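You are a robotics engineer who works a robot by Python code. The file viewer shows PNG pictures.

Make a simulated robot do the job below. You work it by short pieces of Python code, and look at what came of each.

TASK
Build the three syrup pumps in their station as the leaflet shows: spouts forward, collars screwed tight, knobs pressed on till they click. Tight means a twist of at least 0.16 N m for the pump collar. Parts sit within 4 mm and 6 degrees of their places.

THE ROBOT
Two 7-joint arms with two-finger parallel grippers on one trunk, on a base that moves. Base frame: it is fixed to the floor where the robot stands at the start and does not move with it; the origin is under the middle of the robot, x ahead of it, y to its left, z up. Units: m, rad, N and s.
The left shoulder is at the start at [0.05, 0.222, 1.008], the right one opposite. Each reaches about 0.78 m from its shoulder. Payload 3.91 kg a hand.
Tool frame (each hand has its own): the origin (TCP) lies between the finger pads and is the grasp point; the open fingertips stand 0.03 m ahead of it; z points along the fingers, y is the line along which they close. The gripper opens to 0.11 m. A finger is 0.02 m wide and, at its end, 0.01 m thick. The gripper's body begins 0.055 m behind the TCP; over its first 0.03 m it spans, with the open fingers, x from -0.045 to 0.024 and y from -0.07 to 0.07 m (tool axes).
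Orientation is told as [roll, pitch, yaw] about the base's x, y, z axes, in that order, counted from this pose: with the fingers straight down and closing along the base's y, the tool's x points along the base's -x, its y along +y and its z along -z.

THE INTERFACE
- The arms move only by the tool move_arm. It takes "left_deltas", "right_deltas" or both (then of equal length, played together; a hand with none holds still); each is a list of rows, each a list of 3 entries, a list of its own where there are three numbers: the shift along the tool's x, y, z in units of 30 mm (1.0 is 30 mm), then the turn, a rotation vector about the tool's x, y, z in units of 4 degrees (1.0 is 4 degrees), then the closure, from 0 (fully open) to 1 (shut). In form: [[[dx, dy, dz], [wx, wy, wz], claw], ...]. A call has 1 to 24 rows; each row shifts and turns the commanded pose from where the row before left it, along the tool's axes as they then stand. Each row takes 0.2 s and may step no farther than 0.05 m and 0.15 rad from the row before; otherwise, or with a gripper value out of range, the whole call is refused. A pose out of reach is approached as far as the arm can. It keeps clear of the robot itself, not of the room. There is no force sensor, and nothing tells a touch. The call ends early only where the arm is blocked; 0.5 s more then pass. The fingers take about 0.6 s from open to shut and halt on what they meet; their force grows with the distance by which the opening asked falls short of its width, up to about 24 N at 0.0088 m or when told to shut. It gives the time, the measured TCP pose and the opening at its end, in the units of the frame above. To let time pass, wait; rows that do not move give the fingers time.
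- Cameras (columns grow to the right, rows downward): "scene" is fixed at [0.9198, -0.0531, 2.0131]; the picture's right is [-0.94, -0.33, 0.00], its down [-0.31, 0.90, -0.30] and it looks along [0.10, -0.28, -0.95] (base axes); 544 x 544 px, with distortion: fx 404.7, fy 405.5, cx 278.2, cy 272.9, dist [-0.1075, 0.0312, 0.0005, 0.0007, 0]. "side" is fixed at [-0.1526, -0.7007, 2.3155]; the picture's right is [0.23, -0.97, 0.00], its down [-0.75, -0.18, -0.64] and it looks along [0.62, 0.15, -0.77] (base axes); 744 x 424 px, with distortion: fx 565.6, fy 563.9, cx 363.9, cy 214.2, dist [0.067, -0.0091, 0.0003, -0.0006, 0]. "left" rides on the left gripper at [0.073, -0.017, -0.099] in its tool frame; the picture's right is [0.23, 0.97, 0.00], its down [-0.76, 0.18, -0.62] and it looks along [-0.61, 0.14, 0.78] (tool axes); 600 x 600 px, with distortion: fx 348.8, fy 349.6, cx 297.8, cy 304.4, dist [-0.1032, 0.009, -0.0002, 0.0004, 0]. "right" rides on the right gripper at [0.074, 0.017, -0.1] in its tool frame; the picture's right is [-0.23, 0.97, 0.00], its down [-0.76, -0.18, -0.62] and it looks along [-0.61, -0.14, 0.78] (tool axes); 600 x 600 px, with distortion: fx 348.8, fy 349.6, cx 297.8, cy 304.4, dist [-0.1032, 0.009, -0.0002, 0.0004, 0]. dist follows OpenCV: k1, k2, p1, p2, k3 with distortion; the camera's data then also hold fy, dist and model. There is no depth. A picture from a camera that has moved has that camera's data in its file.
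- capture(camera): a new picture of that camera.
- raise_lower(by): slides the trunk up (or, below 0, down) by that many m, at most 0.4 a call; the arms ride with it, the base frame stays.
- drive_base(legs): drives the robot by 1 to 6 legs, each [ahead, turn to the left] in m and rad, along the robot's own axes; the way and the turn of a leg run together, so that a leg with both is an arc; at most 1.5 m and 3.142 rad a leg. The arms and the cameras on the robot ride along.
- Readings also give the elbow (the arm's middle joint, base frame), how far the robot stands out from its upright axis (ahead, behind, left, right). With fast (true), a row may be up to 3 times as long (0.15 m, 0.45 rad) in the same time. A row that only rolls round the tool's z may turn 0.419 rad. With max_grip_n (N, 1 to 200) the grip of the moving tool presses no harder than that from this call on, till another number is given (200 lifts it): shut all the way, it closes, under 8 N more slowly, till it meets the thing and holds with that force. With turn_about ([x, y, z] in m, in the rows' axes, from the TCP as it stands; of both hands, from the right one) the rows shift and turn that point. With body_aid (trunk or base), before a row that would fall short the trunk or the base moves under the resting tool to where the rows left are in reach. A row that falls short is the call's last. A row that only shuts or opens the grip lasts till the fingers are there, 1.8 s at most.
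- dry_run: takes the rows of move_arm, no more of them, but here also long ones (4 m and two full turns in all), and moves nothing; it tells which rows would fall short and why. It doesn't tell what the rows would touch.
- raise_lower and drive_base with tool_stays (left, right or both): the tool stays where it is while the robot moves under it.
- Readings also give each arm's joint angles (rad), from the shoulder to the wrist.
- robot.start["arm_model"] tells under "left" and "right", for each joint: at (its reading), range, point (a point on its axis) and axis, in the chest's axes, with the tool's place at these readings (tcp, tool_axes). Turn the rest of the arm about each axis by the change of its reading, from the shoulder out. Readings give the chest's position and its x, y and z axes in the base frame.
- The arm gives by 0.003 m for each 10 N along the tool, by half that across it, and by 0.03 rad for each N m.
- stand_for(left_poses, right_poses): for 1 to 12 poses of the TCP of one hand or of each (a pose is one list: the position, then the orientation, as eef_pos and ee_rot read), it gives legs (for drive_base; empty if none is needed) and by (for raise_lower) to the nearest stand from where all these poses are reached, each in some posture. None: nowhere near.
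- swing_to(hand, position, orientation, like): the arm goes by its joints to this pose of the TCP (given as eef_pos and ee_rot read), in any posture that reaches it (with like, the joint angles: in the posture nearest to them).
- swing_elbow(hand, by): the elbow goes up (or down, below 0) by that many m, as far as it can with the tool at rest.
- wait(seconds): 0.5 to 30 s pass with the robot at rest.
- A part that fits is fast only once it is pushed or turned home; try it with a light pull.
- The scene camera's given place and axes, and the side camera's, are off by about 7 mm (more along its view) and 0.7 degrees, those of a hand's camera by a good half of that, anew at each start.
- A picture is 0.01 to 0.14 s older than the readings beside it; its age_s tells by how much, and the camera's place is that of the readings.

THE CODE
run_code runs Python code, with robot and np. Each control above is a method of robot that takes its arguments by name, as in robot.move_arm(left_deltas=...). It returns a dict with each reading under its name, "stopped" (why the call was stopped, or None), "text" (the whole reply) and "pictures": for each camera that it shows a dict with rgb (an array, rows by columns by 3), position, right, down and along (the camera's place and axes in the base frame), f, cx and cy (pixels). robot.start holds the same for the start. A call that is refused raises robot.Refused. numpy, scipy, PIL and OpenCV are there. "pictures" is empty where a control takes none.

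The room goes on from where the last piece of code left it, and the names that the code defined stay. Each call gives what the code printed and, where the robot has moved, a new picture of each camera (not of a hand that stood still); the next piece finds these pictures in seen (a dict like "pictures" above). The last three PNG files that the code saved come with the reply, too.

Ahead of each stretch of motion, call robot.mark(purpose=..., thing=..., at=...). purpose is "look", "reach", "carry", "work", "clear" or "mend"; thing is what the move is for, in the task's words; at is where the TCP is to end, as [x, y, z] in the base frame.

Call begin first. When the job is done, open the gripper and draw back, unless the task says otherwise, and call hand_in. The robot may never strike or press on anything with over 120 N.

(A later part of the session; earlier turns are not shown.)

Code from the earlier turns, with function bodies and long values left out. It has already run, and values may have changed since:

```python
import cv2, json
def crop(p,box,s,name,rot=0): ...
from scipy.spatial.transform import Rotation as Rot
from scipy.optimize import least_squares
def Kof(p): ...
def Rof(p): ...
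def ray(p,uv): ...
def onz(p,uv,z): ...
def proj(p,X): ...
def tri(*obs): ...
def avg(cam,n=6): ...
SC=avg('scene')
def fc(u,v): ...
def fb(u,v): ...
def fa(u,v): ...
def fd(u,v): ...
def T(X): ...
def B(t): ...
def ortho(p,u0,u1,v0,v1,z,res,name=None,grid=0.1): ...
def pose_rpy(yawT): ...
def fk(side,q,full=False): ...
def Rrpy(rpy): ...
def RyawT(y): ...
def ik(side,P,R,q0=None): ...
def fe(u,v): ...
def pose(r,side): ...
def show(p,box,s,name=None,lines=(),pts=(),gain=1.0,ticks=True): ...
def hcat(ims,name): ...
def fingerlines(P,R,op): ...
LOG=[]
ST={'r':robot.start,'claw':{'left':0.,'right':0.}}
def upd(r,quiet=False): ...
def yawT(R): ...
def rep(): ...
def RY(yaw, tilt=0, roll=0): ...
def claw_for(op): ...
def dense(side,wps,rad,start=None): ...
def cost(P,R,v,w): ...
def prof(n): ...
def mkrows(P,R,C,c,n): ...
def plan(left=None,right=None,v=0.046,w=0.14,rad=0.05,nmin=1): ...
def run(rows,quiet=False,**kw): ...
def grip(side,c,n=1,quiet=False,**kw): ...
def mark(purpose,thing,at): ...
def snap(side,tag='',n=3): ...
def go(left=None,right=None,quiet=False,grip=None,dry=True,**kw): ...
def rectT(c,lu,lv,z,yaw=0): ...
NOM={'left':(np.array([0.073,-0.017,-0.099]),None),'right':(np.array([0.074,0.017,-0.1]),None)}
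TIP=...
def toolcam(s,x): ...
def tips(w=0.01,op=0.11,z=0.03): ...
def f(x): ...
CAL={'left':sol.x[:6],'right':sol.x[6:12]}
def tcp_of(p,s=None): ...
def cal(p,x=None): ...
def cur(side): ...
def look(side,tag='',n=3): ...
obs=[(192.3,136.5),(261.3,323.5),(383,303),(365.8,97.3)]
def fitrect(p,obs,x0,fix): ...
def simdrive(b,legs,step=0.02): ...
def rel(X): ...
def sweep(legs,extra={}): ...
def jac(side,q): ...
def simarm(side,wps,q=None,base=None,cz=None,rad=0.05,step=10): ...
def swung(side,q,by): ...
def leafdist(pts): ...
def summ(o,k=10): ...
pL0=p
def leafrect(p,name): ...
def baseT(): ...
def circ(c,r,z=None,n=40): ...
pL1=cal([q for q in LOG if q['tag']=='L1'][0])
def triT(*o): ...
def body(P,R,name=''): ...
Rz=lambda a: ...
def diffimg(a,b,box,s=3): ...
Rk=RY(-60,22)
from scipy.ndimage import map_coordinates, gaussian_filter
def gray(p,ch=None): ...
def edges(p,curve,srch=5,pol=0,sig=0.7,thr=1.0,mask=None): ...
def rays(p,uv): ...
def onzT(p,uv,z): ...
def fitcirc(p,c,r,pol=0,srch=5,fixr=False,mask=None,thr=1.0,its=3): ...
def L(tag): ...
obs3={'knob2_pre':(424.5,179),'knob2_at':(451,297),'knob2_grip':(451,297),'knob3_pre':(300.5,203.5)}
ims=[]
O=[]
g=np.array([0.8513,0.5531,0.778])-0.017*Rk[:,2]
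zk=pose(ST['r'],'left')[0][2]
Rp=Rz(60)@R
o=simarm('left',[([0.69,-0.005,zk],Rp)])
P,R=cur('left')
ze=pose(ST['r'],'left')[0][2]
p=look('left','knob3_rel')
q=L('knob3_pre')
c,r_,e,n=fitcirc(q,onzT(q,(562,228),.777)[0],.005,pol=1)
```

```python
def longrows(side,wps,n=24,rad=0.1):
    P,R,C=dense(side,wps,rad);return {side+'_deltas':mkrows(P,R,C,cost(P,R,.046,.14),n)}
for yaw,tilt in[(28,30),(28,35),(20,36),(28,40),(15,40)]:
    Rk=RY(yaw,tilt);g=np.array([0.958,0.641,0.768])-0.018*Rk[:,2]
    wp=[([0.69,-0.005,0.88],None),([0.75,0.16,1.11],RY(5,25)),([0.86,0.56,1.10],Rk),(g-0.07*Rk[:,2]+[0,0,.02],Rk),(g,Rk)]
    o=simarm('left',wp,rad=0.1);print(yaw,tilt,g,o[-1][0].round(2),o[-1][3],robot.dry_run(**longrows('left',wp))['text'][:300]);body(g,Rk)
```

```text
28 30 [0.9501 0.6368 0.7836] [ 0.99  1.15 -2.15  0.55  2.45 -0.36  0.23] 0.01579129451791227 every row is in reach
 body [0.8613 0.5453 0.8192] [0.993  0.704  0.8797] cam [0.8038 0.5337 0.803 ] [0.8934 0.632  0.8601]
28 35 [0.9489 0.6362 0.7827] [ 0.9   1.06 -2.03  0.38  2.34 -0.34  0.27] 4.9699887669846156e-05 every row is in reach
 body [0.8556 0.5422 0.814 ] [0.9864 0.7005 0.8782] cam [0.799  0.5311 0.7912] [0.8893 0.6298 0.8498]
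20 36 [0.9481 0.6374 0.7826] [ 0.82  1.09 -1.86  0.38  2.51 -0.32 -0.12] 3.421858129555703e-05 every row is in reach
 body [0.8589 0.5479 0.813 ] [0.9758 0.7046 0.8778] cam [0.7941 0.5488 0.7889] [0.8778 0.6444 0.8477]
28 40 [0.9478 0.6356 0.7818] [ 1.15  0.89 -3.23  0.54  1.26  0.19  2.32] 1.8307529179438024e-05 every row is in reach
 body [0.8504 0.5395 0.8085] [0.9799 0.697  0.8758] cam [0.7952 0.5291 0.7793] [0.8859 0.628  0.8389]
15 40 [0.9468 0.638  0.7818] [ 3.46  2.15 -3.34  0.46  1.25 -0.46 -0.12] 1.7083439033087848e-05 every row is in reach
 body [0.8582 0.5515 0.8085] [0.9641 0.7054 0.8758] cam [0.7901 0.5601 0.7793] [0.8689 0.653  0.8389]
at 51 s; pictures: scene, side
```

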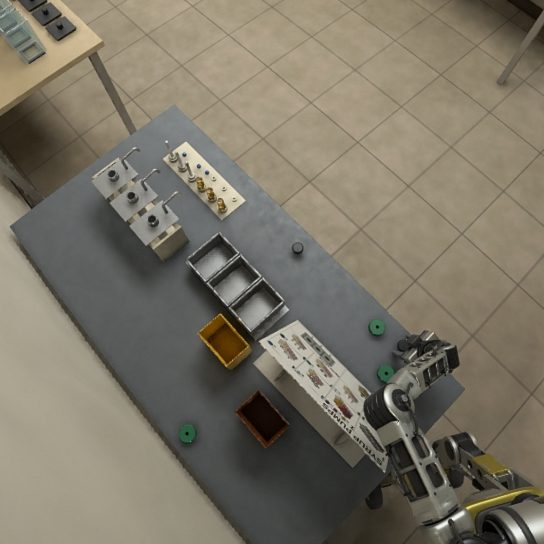

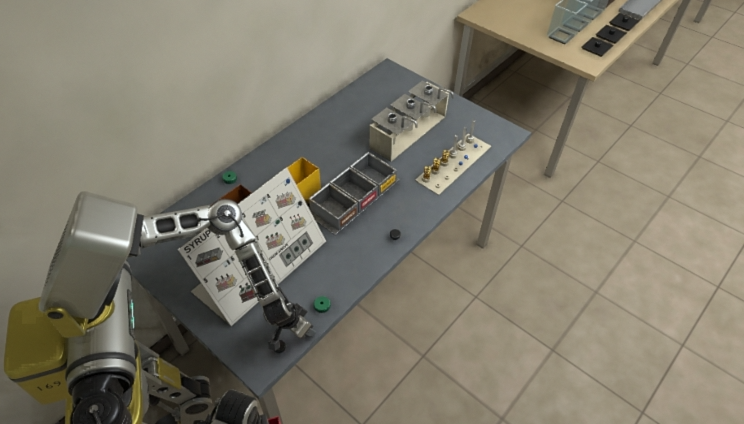

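```python
Rk=RY(22,35);fw=np.array([np.cos(np.radians(22)),np.sin(np.radians(22)),0]);g=np.array([0.958,0.641,0.7895])-0.010*fw
mark('reach','collar',g)
wp=[([0.69,-0.005,0.88],None),([0.75,0.16,1.11],RY(5,25)),([0.87,0.58,1.10],Rk,claw_for(0.082)),(g-0.03*fw+[0,0,.06],Rk)]
go(left=wp,rad=[0.04,0.1,0.12])
p=look('left','col3_pre')
show(p,(170,60,430,360),3,'a.png',lines=[circ((.958,.641,.776),.0052),circ((.958,.641,.776),.0255)],gain=1.8);
```

```text
left T [0.9192 0.6252 0.8502] yaw 22.0 zaxis [ 0.5292  0.2238 -0.8185] op 0.0812 elb [0.5953 0.5593 1.1838] q [1.623, 1.456, -2.459, 1.07, 1.419, -0.358, 0.915]
right T [ 0.3382 -0.2435  1.0624] yaw -31.9 zaxis [-0.0037  0.0035 -1.    ] op 0.0856 elb [ 0.0669 -0.3269  1.1986] q [1.506, 1.424, -1.278, 2.325, -1.415, 1.744, -2.22]
t 56.5 baseT [0.2417 0.1718] head -31.5 chest z 1.1961 out [0.396, 0.293, 0.792, 0.578]
at 56 s; pictures: scene, left, side, a.png
```

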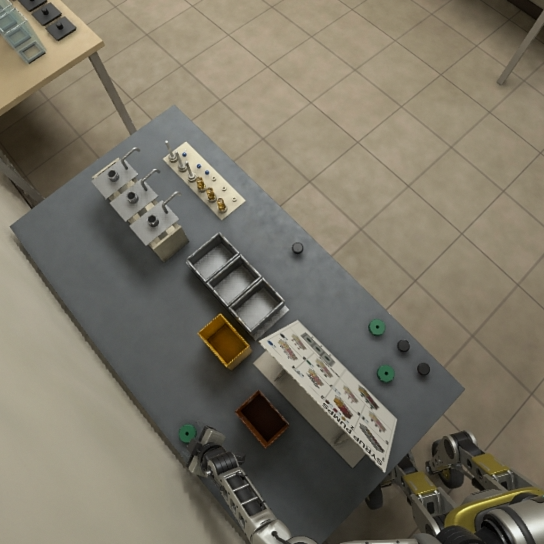

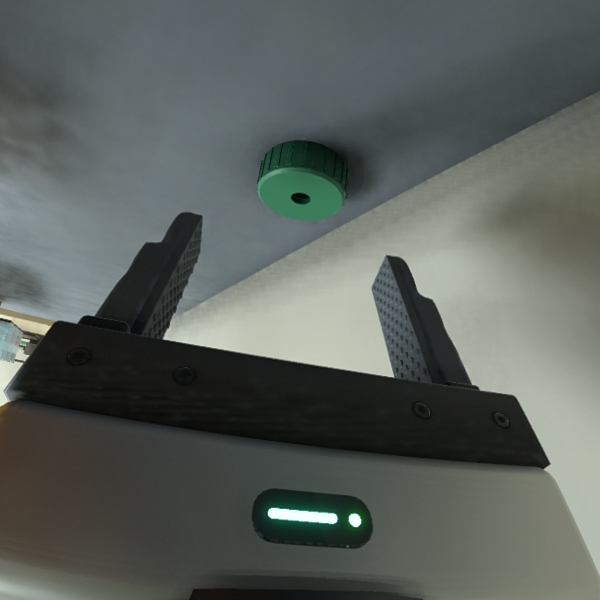

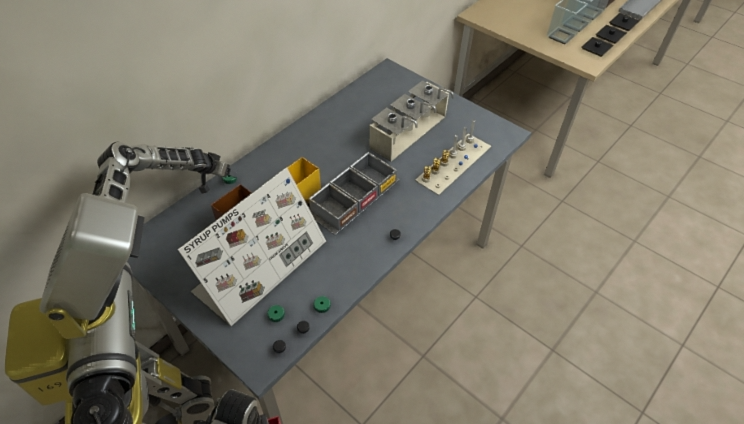

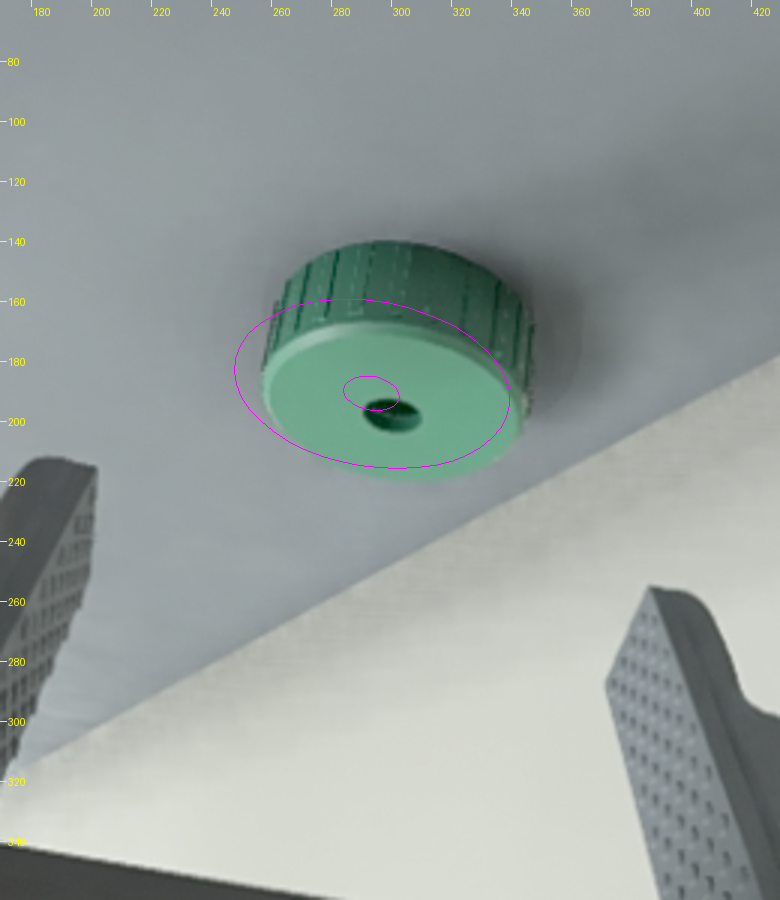

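```python
q=L('knob3_pre')
for z in(.773,.776,.779):
    c,r_,e,n=fitcirc(p,onzT(p,(300.3,198),z)[0],.005,pol=1,srch=3);c2,r2,_,_=fitcirc(q,onzT(q,(562,228),z)[0],.005,pol=1,srch=3);print(z,c,r_,c2,r2,onzT(pL0,(451.3,253.8),z),onzT(SC,fa(68,535),z))
print(triT((p,proj(p,B(c))[0]),(q,proj(q,B(c2))[0])),cur('left')[0])
q=L('knob3_rel')
for z in(.773,.776,.779):
    c,r_,e,n=fitcirc(q,onzT(q,(526,288),z)[0],.005,pol=1,srch=4);print(z,c,r_,onzT(pL1,(454.5,-0.5),z),onzT(cal(LOG[2]),(400,274.5),z))
```

```text
0.773 [0.965  0.6499 0.773 ] 0.00553098515535325 [0.9651 0.6404 0.773 ] 0.005537251203365959 [[0.9594 0.6493 0.773 ]] [[0.9457 0.6487 0.773 ]]
0.776 [0.9611 0.6477 0.776 ] 0.005390284760184009 [0.961  0.6406 0.776 ] 0.00541534197610372 [[0.9566 0.6459 0.776 ]] [[0.9454 0.6481 0.776 ]]
0.779 [0.9572 0.6456 0.779 ] 0.005249576268621845 [0.9568 0.6408 0.779 ] 0.00529344456818122 [[0.9538 0.6426 0.779 ]] [[0.9452 0.6475 0.779 ]]
(array([0.9491, 0.6412, 0.7849]), [0.0002, 0.0002]) [0.9187 0.6264 0.8502]
0.773 [0.6823 0.0984 0.773 ] 0.005642676116946929 [[0.6824 0.0954 0.773 ]] [[0.6758 0.0911 0.773 ]]
0.776 [0.6789 0.0945 0.776 ] 0.005455688152384822 [[0.6813 0.0947 0.776 ]] [[0.6736 0.0906 0.776 ]]
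0.779 [0.6755 0.0905 0.779 ] 0.005268721126610075 [[0.6802 0.094  0.779 ]] [[0.6714 0.09   0.779 ]]
at 56 s; pictures: none, as the robot has not moved
```

```python
OBS=[]  # (log index, name, kind, pixels)
def idx(tag,side=None): return [i for i,q in enumerate(LOG) if q['tag']==tag and (side is None or q['side']==side)][-1]
def addcirc(tag,name,uv,z,r,pol,srch=3,side=None):
    i=idx(tag,side);q=cal(LOG[i]);c,r_,e,n=fitcirc(q,onzT(q,uv,z)[0],r,pol=pol,srch=srch)
    OBS.append((i,name,proj(q,B(c))[0]));return q,c,r_,e
def addpt(tag,name,uv,side=None): OBS.append((idx(tag,side),name,np.array(uv,float)))
ims=[]
for a in [('knob2_pre','k3',(424.5,179),.785,.015,-1),('knob2_at','k3',(451,297),.785,.015,-1),('knob3_pre','k3',(300.5,203.5),.785,.015,-1),
 ('knob2_at','k2',(289,279),.785,.015,-1),('knob2_pre','k2',(318.3,165),.785,.015,-1),
 ('knob3_pre','c3',(562,228),.778,.0053,1),('col3_pre','c3',(300.3,198),.778,.0053,1),('L0','c3',(451.3,253.8),.778,.0053,1,2),
 ('ready','c1',(41,40),.778,.0053,1),('knob2_carry','c1',(412,351),.778,.0053,1),('knob3_rel','c1',(526,288),.778,.0053,1),('L1','c2',(365.6,105.7),.778,.0053,1),('knob3_rel','c2',(287,352),.778,.0053,1)]:
    q,c,r_,e=addcirc(*a);print(a[:2],c,round(r_,5),round(e,2))
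addpt('L0','k2',(493.7,175.7));addpt('L0','k1',(96,196));addpt('L1','k1',(359.3,268.6))
for t,box in(('ready',(130,0,290,160)),('ready',(160,190,270,310)),('L0',(190,130,300,350))): ims.append(show(L(t),box,4,gain=1.3))
hcat(ims,'a.png')
hcat([show(L('knob3_pre'),(110,140,320,290),3.5,gain=1.8),show(L('knob2_at'),(250,285,480,360),3.5,gain=1.8)],'b.png')
hcat([show(L('knob2_pre'),(270,190,480,400),3.5,gain=1.8),show(L('L1'),(440,180,600,380),3.5,gain=1.2)],'c.png')
```

```text
('knob2_pre', 'k3') [0.8473 0.553  0.785 ] 0.01516 0.1
('knob2_at', 'k3') [0.8478 0.5521 0.785 ] 0.01502 0.12
('knob3_pre', 'k3') [0.8513 0.5531 0.785 ] 0.01494 0.1
('knob2_at', 'k2') [0.7818 0.5428 0.785 ] 0.01519 0.12
('knob2_pre', 'k2') [0.7808 0.544  0.785 ] 0.01479 0.11
('knob3_pre', 'c3') [0.9582 0.6407 0.778 ] 0.00533 0.04
('col3_pre', 'c3') [0.9585 0.6463 0.778 ] 0.0053 0.06
('L0', 'c3') [0.9549 0.6433 0.778 ] 0.00468 0.14
('ready', 'c1') [0.6734 0.098  0.778 ] 0.00484 0.05
('knob2_carry', 'c1') [0.6742 0.0912 0.778 ] 0.00512 0.07
('knob3_rel', 'c1') [0.6766 0.0919 0.778 ] 0.00533 0.05
('L1', 'c2') [0.7925 0.0112 0.778 ] 0.00489 0.03
('knob3_rel', 'c2') [0.7873 0.0091 0.778 ] 0.00486 0.08
at 56 s; pictures: a.png, b.png, c.png
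```

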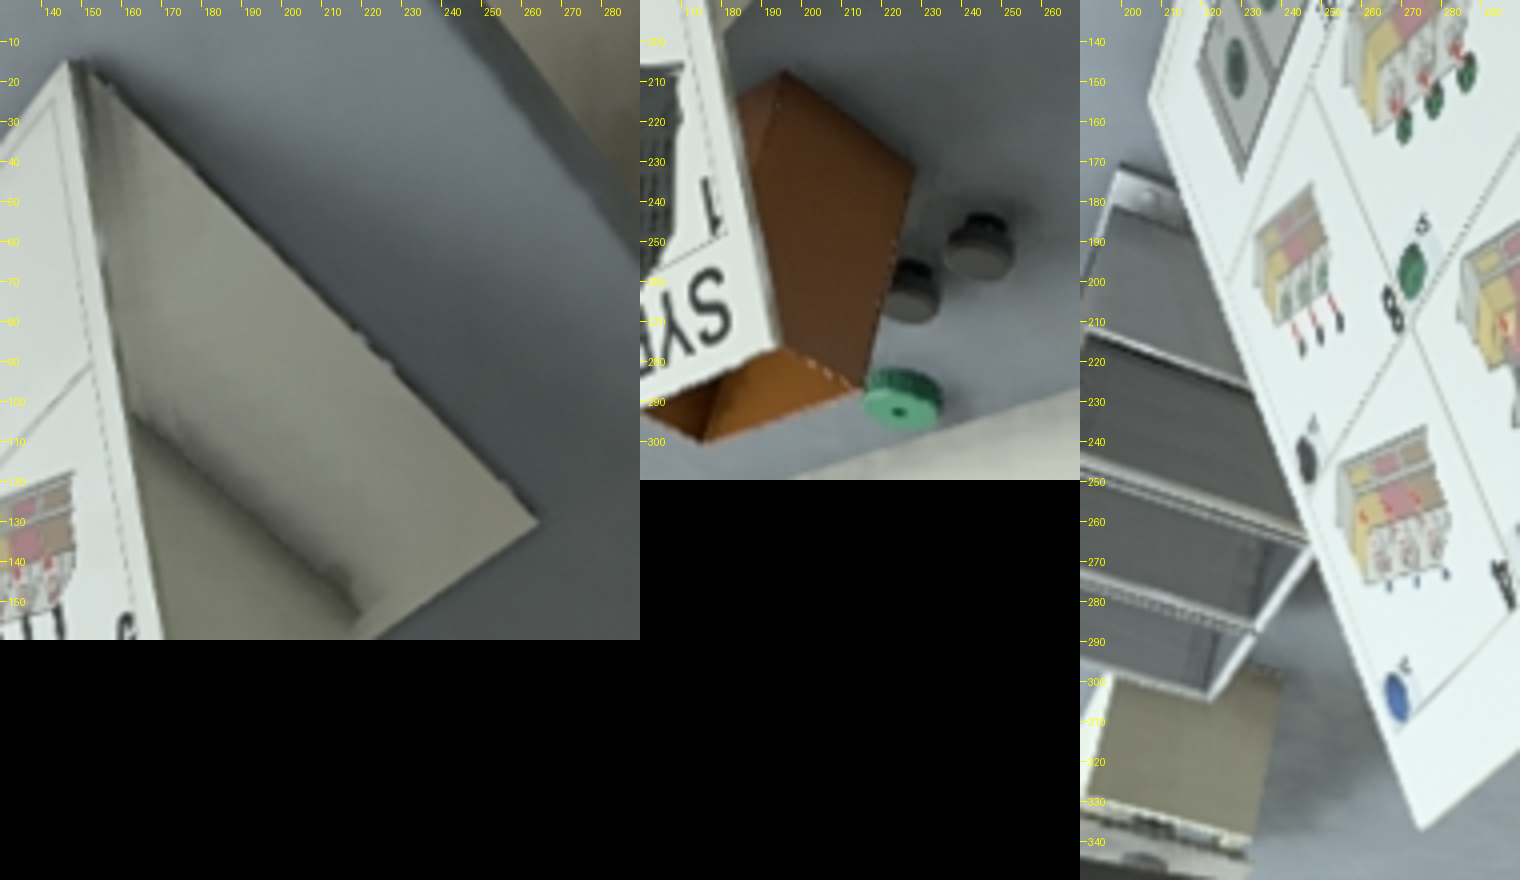

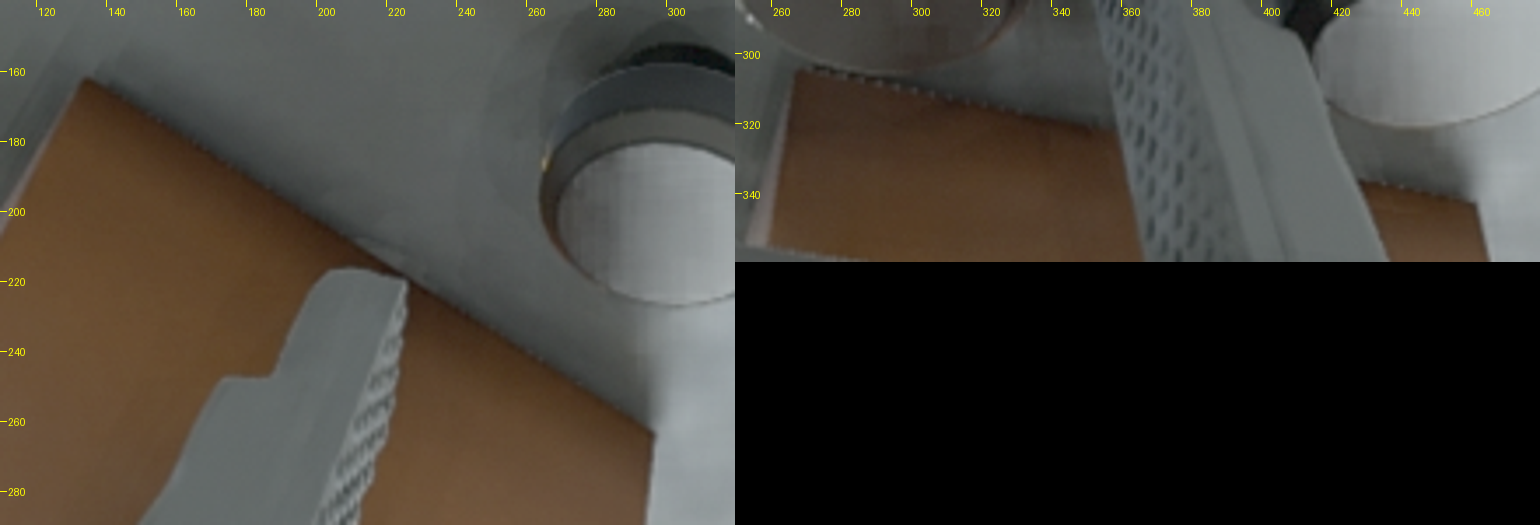

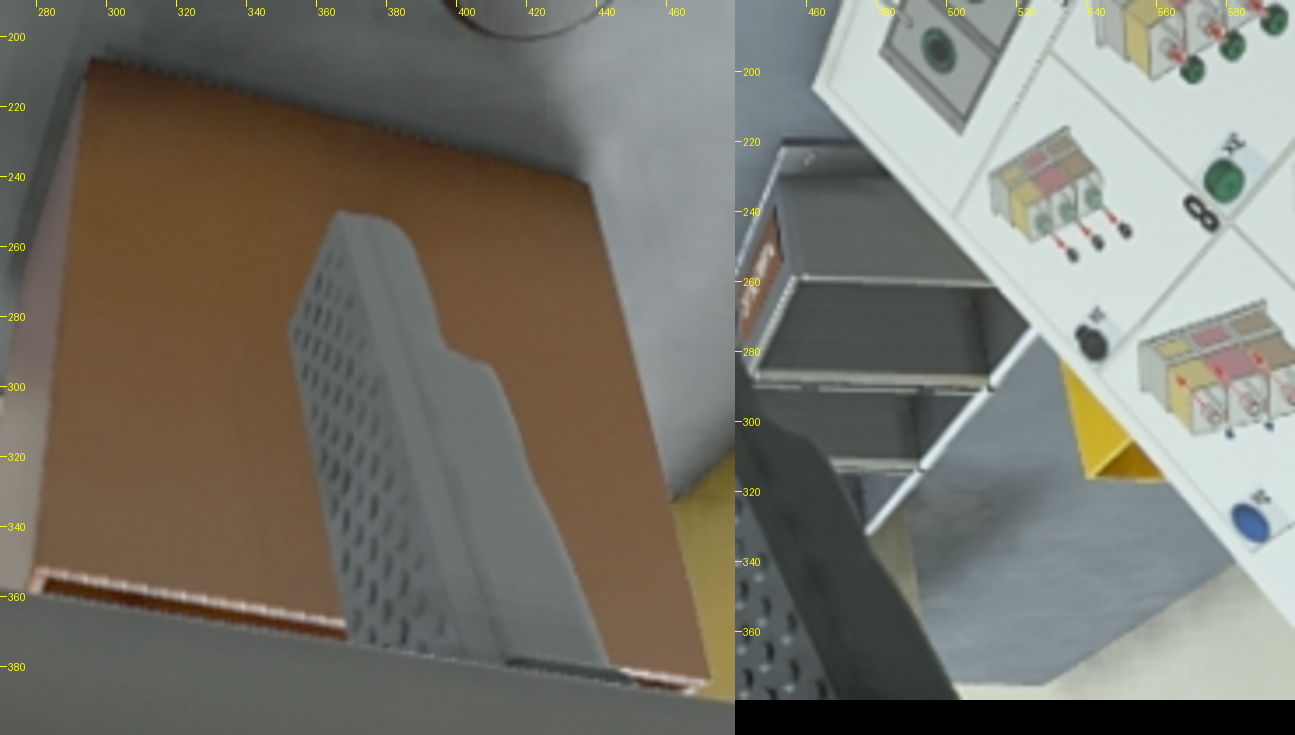

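```python
for a in [('ready','jb0',(228.7,232)),('knob2_pre','jb0',(295.2,206.3)),('knob3_pre','jb0',(133.5,161.8)),('knob2_at','jb0',(267,304.3)),
 ('knob2_pre','jb1',(438,241.8)),('knob3_pre','jb1',(297.2,263.7)),('knob2_at','jb1',(461.5,342.7)),
 ('ready','jt0',(215.3,287.3)),('knob2_pre','jt0',(279.5,352)),('ready','jt1',(175.5,300.5)),('knob2_pre','jt1',(472.7,384.3)),
 ('ready','k2',(244.7,255)),('ready','c3',(224.6,292.6)),('L0','lfBR',(207,155)),('L1','lfBR',(462,204.7)),('L0','lfball',(268.8,304)),('L1','lfball',(587,329)),
 ('L0','lfX',(272.8,210.3)),('L1','lfX',(581,243.5)),('L0','stBR',(222.5,305)),('L1','stBR',(477.7,332.5)),('L0','lfknob',(246.5,244.5)),('L1','lfknob',(541.5,277.3))]: addpt(*a)
TIPOBS={'left':[(0.1097,TIP['left']),(0.0617,[(225,220),None,(366.3,250),(352,284.5)])],'right':[(0.1099,TIP['right'])]}
def camof(i,x,dx=None,src='mix'):
    q=LOG[i];s=q['side'];P,R=tcp_of(q)
    if src=='eef': P,R=q['P'],q['R']
    if src=='mix': P=(P+q['P'])/2;R=Rot.from_matrix([R,q['R']]).mean().as_matrix()
    if dx is not None: P=P+dx[:3];R=Rot.from_rotvec(dx[3:]).as_matrix()@R
    return P+R@(NOM[s][0]+x[:3]),R@NOM[s][1]@Rot.from_rotvec(x[3:6]).as_matrix()
KK=Kof(LOG[0]);DD=np.array(LOG[0]['dist'],float)
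def pj(o,R,X):
    c=(np.atleast_2d(X)-o)@R;x=c[:,0]/c[:,2];y=c[:,1]/c[:,2];r2=x*x+y*y;k1,k2,p1,p2,_=DD;g=1+k1*r2+k2*r2*r2
    return np.stack([KK[0,0]*(x*g+2*p1*x*y+p2*(r2+2*x*x))+KK[0,2],KK[1,1]*(y*g+p1*(r2+2*y*y)+2*p2*x*y)+KK[1,2]],1)
def BA(src='mix',sp=0.0008,sr=0.0015,wt=0.7,same=(),verbose=True):
    names=sorted({o[1] for o in OBS if sum(k[1]==o[1] for k in OBS)>1});ob=[o for o in OBS if o[1] in names];views=sorted({o[0] for o in ob})
    X0=np.array([tri(*[(cal(LOG[i]),uv) for i,n,uv in ob if n==nm])[0] for nm in names]);nv=len(views)
    def f(y):
        C={'left':y[:6],'right':y[6:12]};w,dop,tz=y[12:15];D=y[15:15+6*nv].reshape(-1,6);X=y[15+6*nv:].reshape(-1,3);o=[]
        cams={i:camof(i,C[LOG[i]['side']],D[k],src) for k,i in enumerate(views)}
        for i,n,uv in ob: o+=list((pj(*cams[i],X[names.index(n)])[0]-uv)/0.5)
        o+=list((D/np.r_[[sp]*3,[sr]*3]).ravel())
        for s in C:
            oo=NOM[s][0]+C[s][:3];R=NOM[s][1]@Rot.from_rotvec(C[s][3:]).as_matrix()
            for op,uvs in TIPOBS[s]:
                pr_=pj(oo,R,np.array(tips(w,op+dop,tz)))
                for a,b in zip(pr_,uvs):
                    if b is not None:o+=list((a-b)/wt)
            o+=list(C[s][:3]/[.003,.003,.004])+list(C[s][3:]/.005)
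        o+=[(w-.01)/.001,dop/.002,(tz-.03)/.002]
        for g in same:
            zs=np.array([X[names.index(n)][2] for n in g if n in names]);o+=list((zs-zs.mean())/0.0003)
        return np.array(o)
    s=least_squares(f,np.r_[CAL['left'],CAL['right'],.0095,0,.03,np.zeros(6*nv),X0.ravel()],x_scale=1e-3,loss='soft_l1',f_scale=2);y=s.x
    print(src,'cost',round(s.cost,1),'L',y[:6],'R',y[6:12],'tip',y[12:15],'px rms',np.sqrt(np.mean(s.fun[:2*len(ob)]**2))*.5)
    Xs={n:T(x) for n,x in zip(names,y[15+6*nv:].reshape(-1,3))}
    if verbose:
        for k,i in enumerate(views):print(' ',LOG[i]['tag'],(y[15+6*k:21+6*k]*1e3).round(1))
        print(Xs)
    return y,Xs
SAME=[('k1','k2','k3'),('c1','c2','c3'),('jb0','jb1'),('jt0','jt1')]
for src in('cam','eef'): BA(src,same=SAME,verbose=False)
y,Xs=BA('mix',same=SAME)
```

```text
cam cost 19.9 L [ 0.0077  0.0012 -0.0089 -0.0068 -0.0021 -0.0035] R [-0.0004 -0.0024 -0.0041 -0.0013 -0.0004 -0.0011] tip [0.0097 0.0026 0.0306] px rms 0.20411591025700151
eef cost 17.3 L [ 0.0075  0.0011 -0.0092 -0.0068 -0.0011 -0.003 ] R [-0.0005 -0.0024 -0.0045 -0.0013 -0.0004 -0.0011] tip [0.0097 0.0025 0.0299] px rms 0.2004353756417515
mix cost 17.0 L [ 0.0076  0.0012 -0.0091 -0.0068 -0.0016 -0.0033] R [-0.0004 -0.0024 -0.0043 -0.0013 -0.0004 -0.0011] tip [0.0097 0.0026 0.0303] px rms 0.19582998671631677
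  ready [-0.1 -0.1  0.2  0.3 -0.7 -0.4]
  L0 [ 0.  -0.4  0.1 -0.4 -0.1 -0.4]
  L1 [-0.2  0.2 -0.2 -0.3  0.6  0.7]
  knob2_pre [ 0.4 -0.1 -0.1 -0.  -0.4  0.3]
  knob2_at [ 0.1  0.3 -0.4 -0.1  0.2  0. ]
  knob2_carry [ 0.1  0.2  0.1  0.  -0.1  0.1]
  knob3_pre [-0.5  0.4  0.1  0.2  0.  -0.2]
  knob3_rel [ 0.4 -0.1  0.4  0.1 -0.1 -0.1]
  col3_pre [-0.2 -0.5 -0.3 -0.1  0.1 -0.1]
{'c1': array([0.6754, 0.0936, 0.779 ]), 'c2': array([0.7913, 0.0091, 0.779 ]), 'c3': array([0.9566, 0.6437, 0.7791]), 'jb0': array([0.7766, 0.4916, 0.7608]), 'jb1': array([0.9018, 0.4897, 0.7609]), 'jt0': array([0.7765, 0.4908, 0.8896]), 'jt1': array([0.9025, 0.4883, 0.8895]), 'k1': array([1.1466, 0.0079, 0.7862]), 'k2': array([0.7809, 0.5449, 0.7862]), 'k3': array([0.8485, 0.5544, 0.7861]), 'lfBR': array([0.9816, 0.173 , 0.7636]), 'lfX': array([0.8686, 0.2617, 0.9238]), 'lfball': array([0.9568, 0.301 , 0.9921]), 'lfknob': array([0.9587, 0.258 , 0.9152]), 'stBR': array([1.3577, 0.3059, 0.8271])}
at 56 s; pictures: none, as the robot has not moved
```

```python
import inspect
def BA(src='mix',sp=0.0007,sr=0.0012,wt=0.7,same=(),verbose=True,extra=None):
    names=sorted({o[1] for o in OBS if sum(k[1]==o[1] for k in OBS)>1});ob=[o for o in OBS if o[1] in names];views=sorted({o[0] for o in ob})
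    X0=np.array([tri(*[(cal(LOG[i]),uv) for i,n,uv in ob if n==nm])[0] for nm in names]);nv=len(views)
    base={i:camof(i,np.zeros(6),None,src) for i in views}
    TP={i:(base[i][0]-base[i][1]@NOM[LOG[i]['side']][1].T@NOM[LOG[i]['side']][0],base[i][1]@NOM[LOG[i]['side']][1].T) for i in views}
    oi={i:([names.index(n) for j,n,uv in ob if j==i],np.array([uv for j,n,uv in ob if j==i])) for i in views}
    def f(y):
        C={'left':y[:6],'right':y[6:12]};w,dop,tz=y[12:15];D=y[15:15+6*nv].reshape(-1,6);X=y[15+6*nv:].reshape(-1,3);o=[]
        RC={s:NOM[s][1]@Rot.from_rotvec(C[s][3:]).as_matrix() for s in C};RD=Rot.from_rotvec(D[:,3:]).as_matrix()
        for k,i in enumerate(views):
            s=LOG[i]['side'];P=TP[i][0]+D[k,:3];R=RD[k]@TP[i][1]
            o+=list(((pj(P+R@(NOM[s][0]+C[s][:3]),R@RC[s],X[oi[i][0]])-oi[i][1])/0.5).ravel())
        o+=list((D/np.r_[[sp]*3,[sr]*3]).ravel())
        for s in C:
            oo=NOM[s][0]+C[s][:3]
            for op,uvs in TIPOBS[s]:
                for a,b in zip(pj(oo,RC[s],np.array(tips(w,op+dop,tz))),uvs):
                    if b is not None:o+=list((a-b)/wt)
            o+=list(C[s][:3]@NOM[s][1]/[.003,.003,.008])+list(C[s][3:]/.005)
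        o+=[(w-.01)/.001,dop/.003,(tz-.03)/.002]
        for g in same:
            zs=np.array([X[names.index(n)][2] for n in g if n in names]);o+=list((zs-zs.mean())/0.0003)
        if extra:o+=list(extra(dict(zip(names,X))))
        return np.array(o)
    s=least_squares(f,np.r_[CAL['left'],CAL['right'],.0095,0,.03,np.zeros(6*nv),X0.ravel()],x_scale=1e-3,loss='soft_l1',f_scale=2);y=s.x
    sd=np.sqrt(np.diag(np.linalg.pinv(s.jac.T@s.jac)))
    print(src,'cost',round(s.cost,1),'L',y[:6],'R',y[6:12],'tip',y[12:15],'px rms',np.sqrt(np.mean(s.fun[:2*len(ob)]**2))*.5);print('sd',sd[:15])
    Xs={n:T(x) for n,x in zip(names,y[15+6*nv:].reshape(-1,3))}
    if verbose:
        print({LOG[i]['tag']:round(float(np.linalg.norm(y[15+6*k:18+6*k])*1e3),1) for k,i in enumerate(views)})
        for n in Xs:print(n,Xs[n],end='; ')
    return y,Xs
addcirc('red_pre','c1',(400,274.5),.779,.005,1);addpt('start','c1',(262.5,356.5),'right');addcirc('red_grip','c1',(424,301.5),.779,.005,1,2)
for n,uv in zip(('r0','r1','r2','r3'),obs):addpt('red_pre',n,uv)
addpt('start','r0',(191,297),'right');addpt('start','r3',(258,309),'right')
addpt('red_pre','lfBL',(474.5,139.5));addpt('red_grip','lfBL',(519,136));addpt('ready','lfBL',(146.5,14.5))
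def extra(X): return [(np.linalg.norm(X['r0']-X['r3'])-0.0856)/0.001]
SAME=[('k1','k2','k3'),('c1','c2','c3'),('jb0','jb1'),('jt0','jt1','r0','r3')]
y,Xs=BA('mix',same=SAME,extra=extra)
```

```text
mix cost 100.2 L [ 0.0079  0.0012 -0.0096 -0.0075 -0.002  -0.0034] R [ 0.0007 -0.0032 -0.0041 -0.0073  0.0055  0.0016] tip [0.0098 0.0028 0.0301] px rms 1.6363789953780934
sd [0.0006 0.0003 0.0011 0.0017 0.0015 0.0012 0.0006 0.0005 0.0013 0.0027 0.0028 0.0023 0.0001 0.0006 0.0015]
{'start': 0.6, 'red_pre': 1.2, 'ready': 0.4, 'red_grip': 0.4, 'L0': 0.4, 'L1': 0.3, 'knob2_pre': 0.4, 'knob2_at': 0.4, 'knob2_carry': 0.1, 'knob3_pre': 0.5, 'knob3_rel': 0.6, 'col3_pre': 0.3}
c1 [0.6749 0.0933 0.7795]; c2 [0.791  0.009  0.7795]; c3 [0.9565 0.6438 0.7796]; jb0 [0.7765 0.4915 0.7612]; jb1 [0.9019 0.4896 0.7612]; jt0 [0.7764 0.4909 0.8902]; jt1 [0.9025 0.4884 0.8901]; k1 [1.1469 0.0076 0.7865]; k2 [0.7808 0.5449 0.7866]; k3 [0.8485 0.5545 0.7865]; lfBL [0.5591 0.1664 0.7658]; lfBR [0.9817 0.173  0.7639]; lfX [0.8685 0.2617 0.9242]; lfball [0.9567 0.301  0.9926]; lfknob [0.9587 0.258  0.9156]; r0 [ 0.4881 -0.0228  0.8904]; r3 [0.4896 0.0612 0.8901]; stBR [1.3589 0.306  0.8274];
at 56 s; pictures: none, as the robot has not moved
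```

```python
OBS=[o for o in OBS if not(o[1]=='r0' and LOG[o[0]]['tag']=='start')]
SAME=[('k1','k2','k3'),('c1','c2','c3'),('jb0','jb1'),('jt0','jt1','r3')]
def resid(Xs,th=1.5):
    for i,n,uv in OBS:
        if n in Xs:
            e=pj(*camof(i,CAL[LOG[i]['side']]),B(Xs[n]))[0]-uv
            if np.linalg.norm(e)>th:print('  res',LOG[i]['side'],LOG[i]['tag'],n,e.round(1))
y,Xs=BA('mix',same=SAME,verbose=False);CAL={'left':y[:6],'right':y[6:12]};resid(Xs)
def tcp_of_cam(p,s=None):
    s=s or p['side'];q=p.get('raw',p);R=Rof(q)@NOM[s][1].T;return np.array(q['position'])-R@NOM[s][0],R
p=L('col3_pre');c,r_,e,n=fitcirc(p,onzT(p,(300.3,198),.7797)[0],.005,pol=1,srch=3);print(c,r_)
g=np.array([c[0],c[1],0.7945])-0.010*fw
go(left=[(g,Rk)],v=0.025,quiet=True);print(cur('left')[0],g)
grip('left',1.0)
p=look('left','col3_grip')
show(p,(170,130,430,360),4,'a.png',lines=[circ(c,.005),circ(c,.025)],gain=1.8);
```

```text
mix cost 20.2 L [ 0.0078  0.0012 -0.0099 -0.0073 -0.0019 -0.0033] R [ 0.0007 -0.0036 -0.0048 -0.0065  0.0078  0.0009] tip [0.0098 0.0027 0.0296] px rms 0.22176806495868842
sd [0.0006 0.0003 0.0011 0.0017 0.0015 0.0012 0.0006 0.0005 0.0013 0.0027 0.0028 0.0023 0.0001 0.0006 0.0015]
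  res left knob2_at k2 [-0.1 -1.8]
  res right start r3 [1.2 1.1]
[0.9562 0.6449 0.7797] 0.0054125411989584486
[0.95   0.6405 0.7963] [0.9469 0.6411 0.7945]
left T [0.9475 0.6393 0.7953] yaw 21.8 zaxis [ 0.5338  0.2124 -0.8185] op 0.0491 elb [0.6248 0.5037 1.1105] q [0.895, 1.159, -1.887, 0.496, 2.292, -0.323, 0.103]
right T [ 0.3383 -0.2436  1.0622] yaw -31.9 zaxis [-0.0037  0.0035 -1.    ] op 0.0856 elb [ 0.0684 -0.3253  1.203 ] q [1.499, 1.426, -1.283, 2.327, -1.424, 1.737, -2.222]
t 58.6 baseT [0.2418 0.1718] head -31.5 chest z 1.2008 out [0.401, 0.293, 0.811, 0.578]
at 59 s; pictures: scene, left, side, a.png
```

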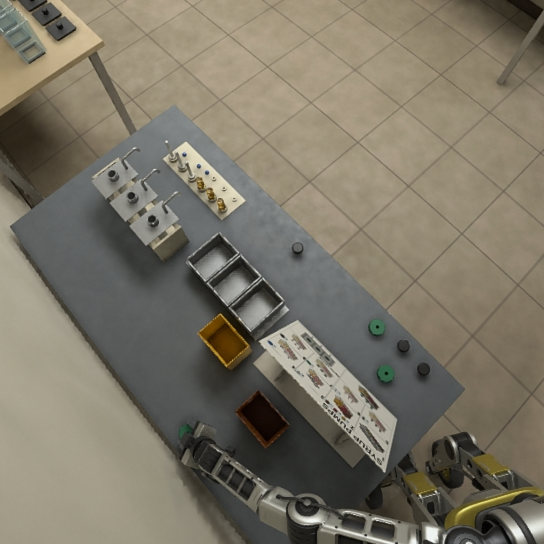

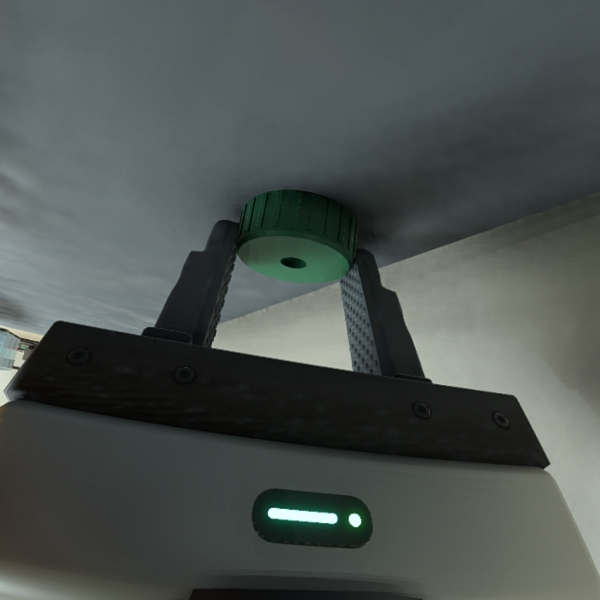

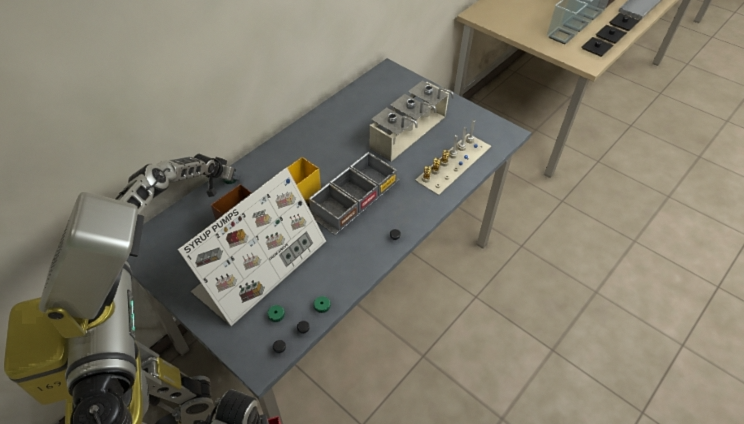

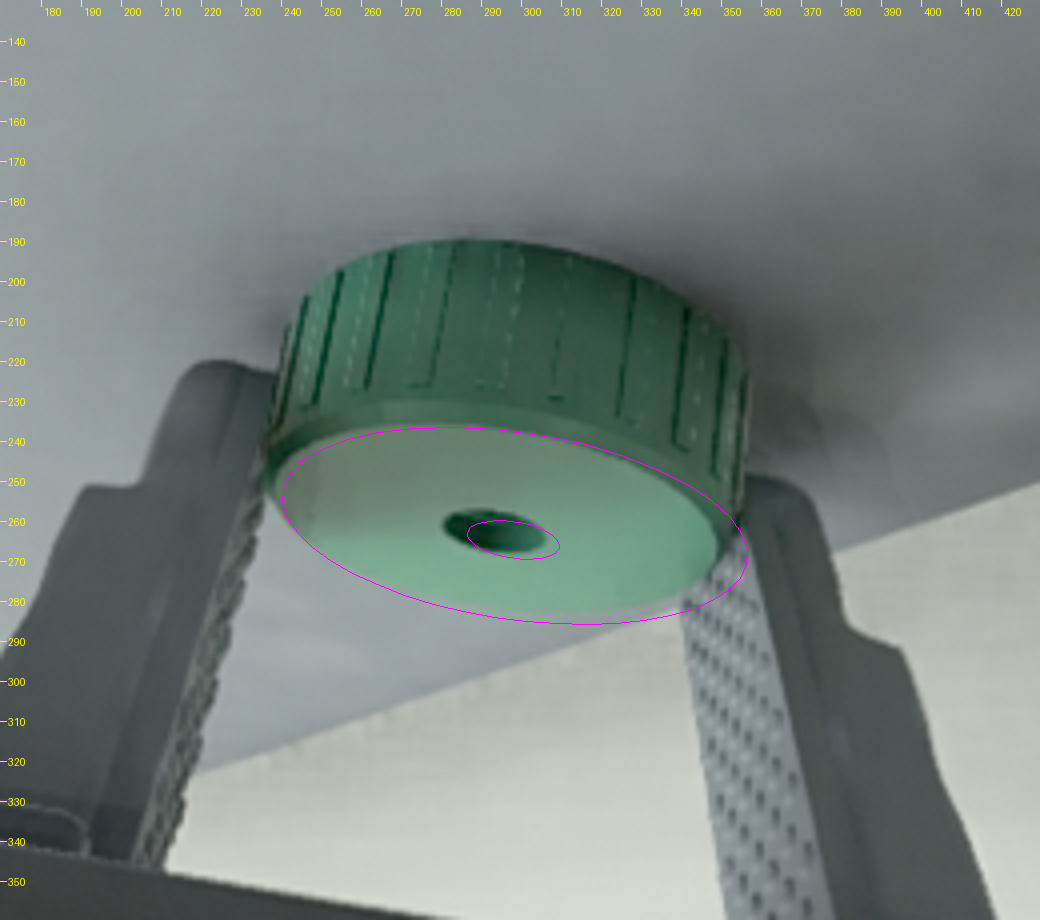

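```python
P,R=cur('left');zk=ST['r']['left_eef_pos'][2];Rp=Rz(-62)@R
mark('carry','collar',[0.885,0.025,zk])
go(left=[(P+[-0.02,-0.008,0.07],None),([0.87,0.58,1.11],RY(18,35)),([0.82,0.2,1.11],RY(-20,35)),([0.86,0.06,1.0],Rp)],rad=[0.03,0.1,0.08])
wp=[([0.885,0.025,0.9],Rp),([0.885,0.025,zk],Rp)]
for by in(0,.05,.08,.11):
    o=simarm('left',wp,q=swung('left',ST['r']['left_joint angles'],by) if by else None);print(by,min(leafdist(x[1]) for x in o),o[-1][1][3],o[-1][0].round(2))
```

```text
left T [0.8647 0.062  1.0026] yaw -40.3 zaxis [ 0.4454 -0.3732 -0.8139] op 0.0491 elb [0.6882 0.4067 1.1862] q [1.485, 0.86, -1.597, 1.62, 1.101, -0.995, 0.75]
right T [ 0.3382 -0.2434  1.0623] yaw -31.9 zaxis [-0.0037  0.0035 -1.    ] op 0.0856 elb [ 0.0666 -0.327   1.2039] q [1.497, 1.426, -1.285, 2.328, -1.426, 1.733, -2.222]
t 63.5 baseT [0.2418 0.1718] head -31.5 chest z 1.202 out [0.618, 0.293, 0.498, 0.578]
0 0.05037203309722749 [0.6722 0.3153 1.0859] [ 1.13  0.51 -1.69  1.02  0.96 -0.57  0.72]
0.05 0.08288625493485566 [0.6823 0.2979 1.1185] [ 1.29  0.47 -2.03  1.02  1.08 -0.44  0.89]
0.08 0.10101933933385449 [0.6847 0.2846 1.1349] [ 1.37  0.43 -2.22  1.02  1.14 -0.36  0.98]
0.11 0.11786475999109257 [0.6848 0.2694 1.1494] [ 1.44  0.38 -2.39  1.02  1.19 -0.29  1.09]
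at 64 s; pictures: scene, left, side
```

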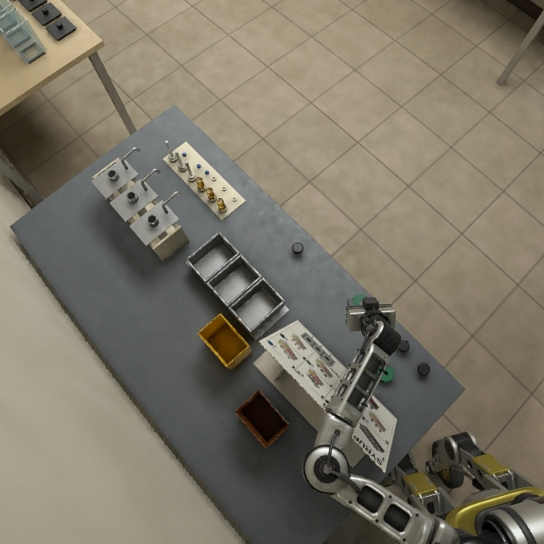

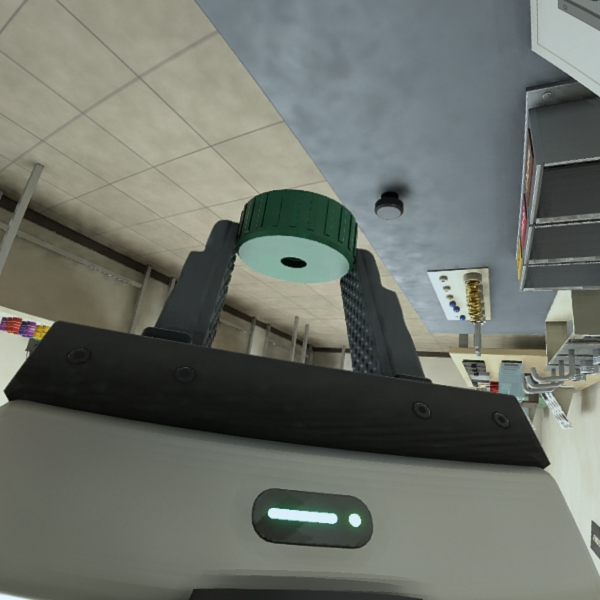

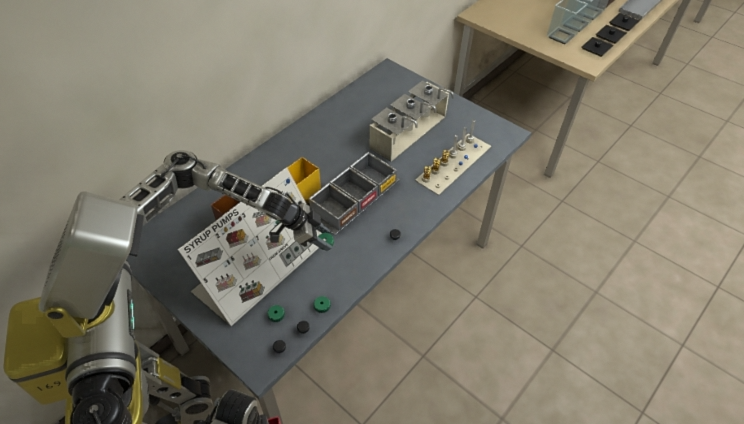

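```python
look('left','col3_carry')
upd(robot.swing_elbow(hand='left',by=0.115),True)
wp=[([0.888,0.012,0.88],Rp),([0.888,0.012,zk+0.012],Rp)]
o=simarm('left',wp);print(min(leafdist(x[1]) for x in o),o[-1][0]);assert min(leafdist(x[1]) for x in o)>0.11
go(left=wp,v=0.04)
P,R=cur('left');ze=ST['r']['left_eef_pos'][2]
go(left=[(P+[0,0,zk-ze],Rp)],v=0.01,quiet=True)
mark('clear','collar',[0.87,0.03,0.88])
grip('left',claw_for(0.072))
p=look('left','col3_rel')
```

```text
0.1333180690417763 [ 1.4751  0.3313 -2.4338  1.0015  1.3026 -0.2876  1.0389]
left T [0.8832 0.0109 0.8084] yaw -40.1 zaxis [ 0.4414 -0.3715 -0.8168] op 0.0491 elb [0.6875 0.2877 1.1314] q [1.368, 0.44, -2.114, 1.044, 1.115, -0.447, 0.953]
right T [ 0.3383 -0.2436  1.0622] yaw -31.9 zaxis [-0.0037  0.0035 -1.    ] op 0.0856 elb [ 0.0692 -0.3265  1.2004] q [1.504, 1.424, -1.276, 2.325, -1.415, 1.744, -2.22]
t 67.0 baseT [0.2418 0.1718] head -31.5 chest z 1.1974 out [0.661, 0.293, 0.406, 0.578]
left T [0.8838 0.0094 0.7963] yaw -40.3 zaxis [ 0.432  -0.3788 -0.8185] op 0.0722 elb [0.6824 0.2823 1.1218] q [1.332, 0.417, -2.108, 0.984, 1.155, -0.414, 0.899]
right T [ 0.3383 -0.2436  1.0622] yaw -31.9 zaxis [-0.0037  0.0035 -1.    ] op 0.0856 elb [ 0.0692 -0.3265  1.2004] q [1.504, 1.424, -1.276, 2.325, -1.415, 1.744, -2.22]
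t 68.3 baseT [0.2418 0.1718] head -31.5 chest z 1.1974 out [0.664, 0.293, 0.399, 0.578]
at 68 s; pictures: scene, left, side
```

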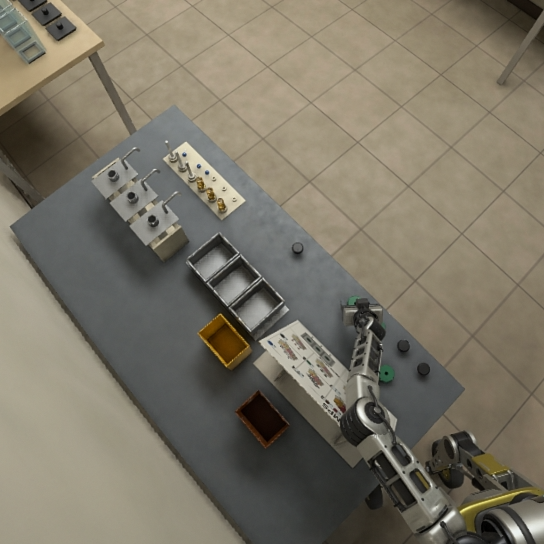

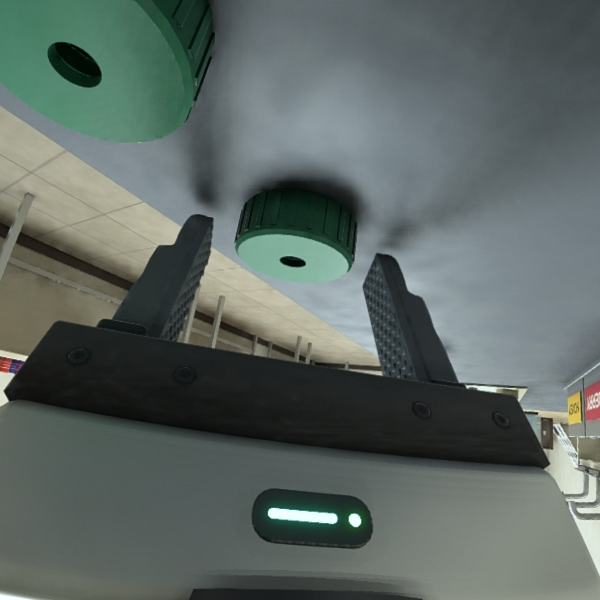

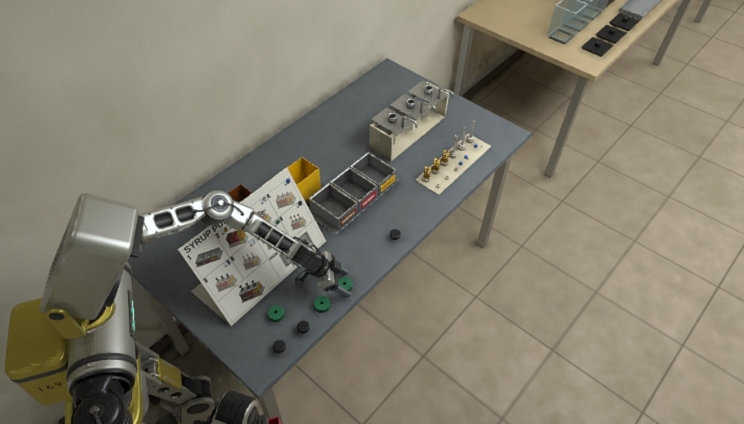

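```python
mark('reach','brown jar',[0.8395,0.447,0.899])
wp=[([0.873,0.02,0.88],None),([0.82,0.17,1.12],RY(-20,15),claw_for(0.09)),([0.825,0.452,1.12],RY(-1,0),0.0),([0.832,0.447,0.96],RY(-1,0))]
o=simarm('left',wp);print(min(leafdist(x[1]) for x in o),max(x[1][3][1] for x in o),o[-1][0])
go(left=wp,rad=[0.04,0.08,0.055])
p=look('left','brown_pre')
show(p,(100,0,600,400),2.5,'a.png',lines=[rectT((0.8395,0.447),.126,.086,0.89,-.9)],gain=1.6);
```

```text
0.09548608381607436 0.5763619148031309 [ 2.1131  1.5456 -2.2819  1.5271  1.5914 -1.4025  0.5082]
left T [0.8305 0.4473 0.9592] yaw -0.9 zaxis [-0.004  -0.0009 -1.    ] op 0.1097 elb [0.5758 0.5699 1.1943] q [2.025, 1.548, -2.196, 1.532, 1.588, -1.401, 0.515]
right T [ 0.3383 -0.2435  1.0623] yaw -31.9 zaxis [-0.0037  0.0035 -1.    ] op 0.0856 elb [ 0.0665 -0.3252  1.2031] q [1.503, 1.424, -1.278, 2.327, -1.417, 1.742, -2.222]
t 72.5 baseT [0.2418 0.1718] head -31.5 chest z 1.1979 out [0.408, 0.293, 0.611, 0.578]
at 73 s; pictures: scene, left, side, a.png
```

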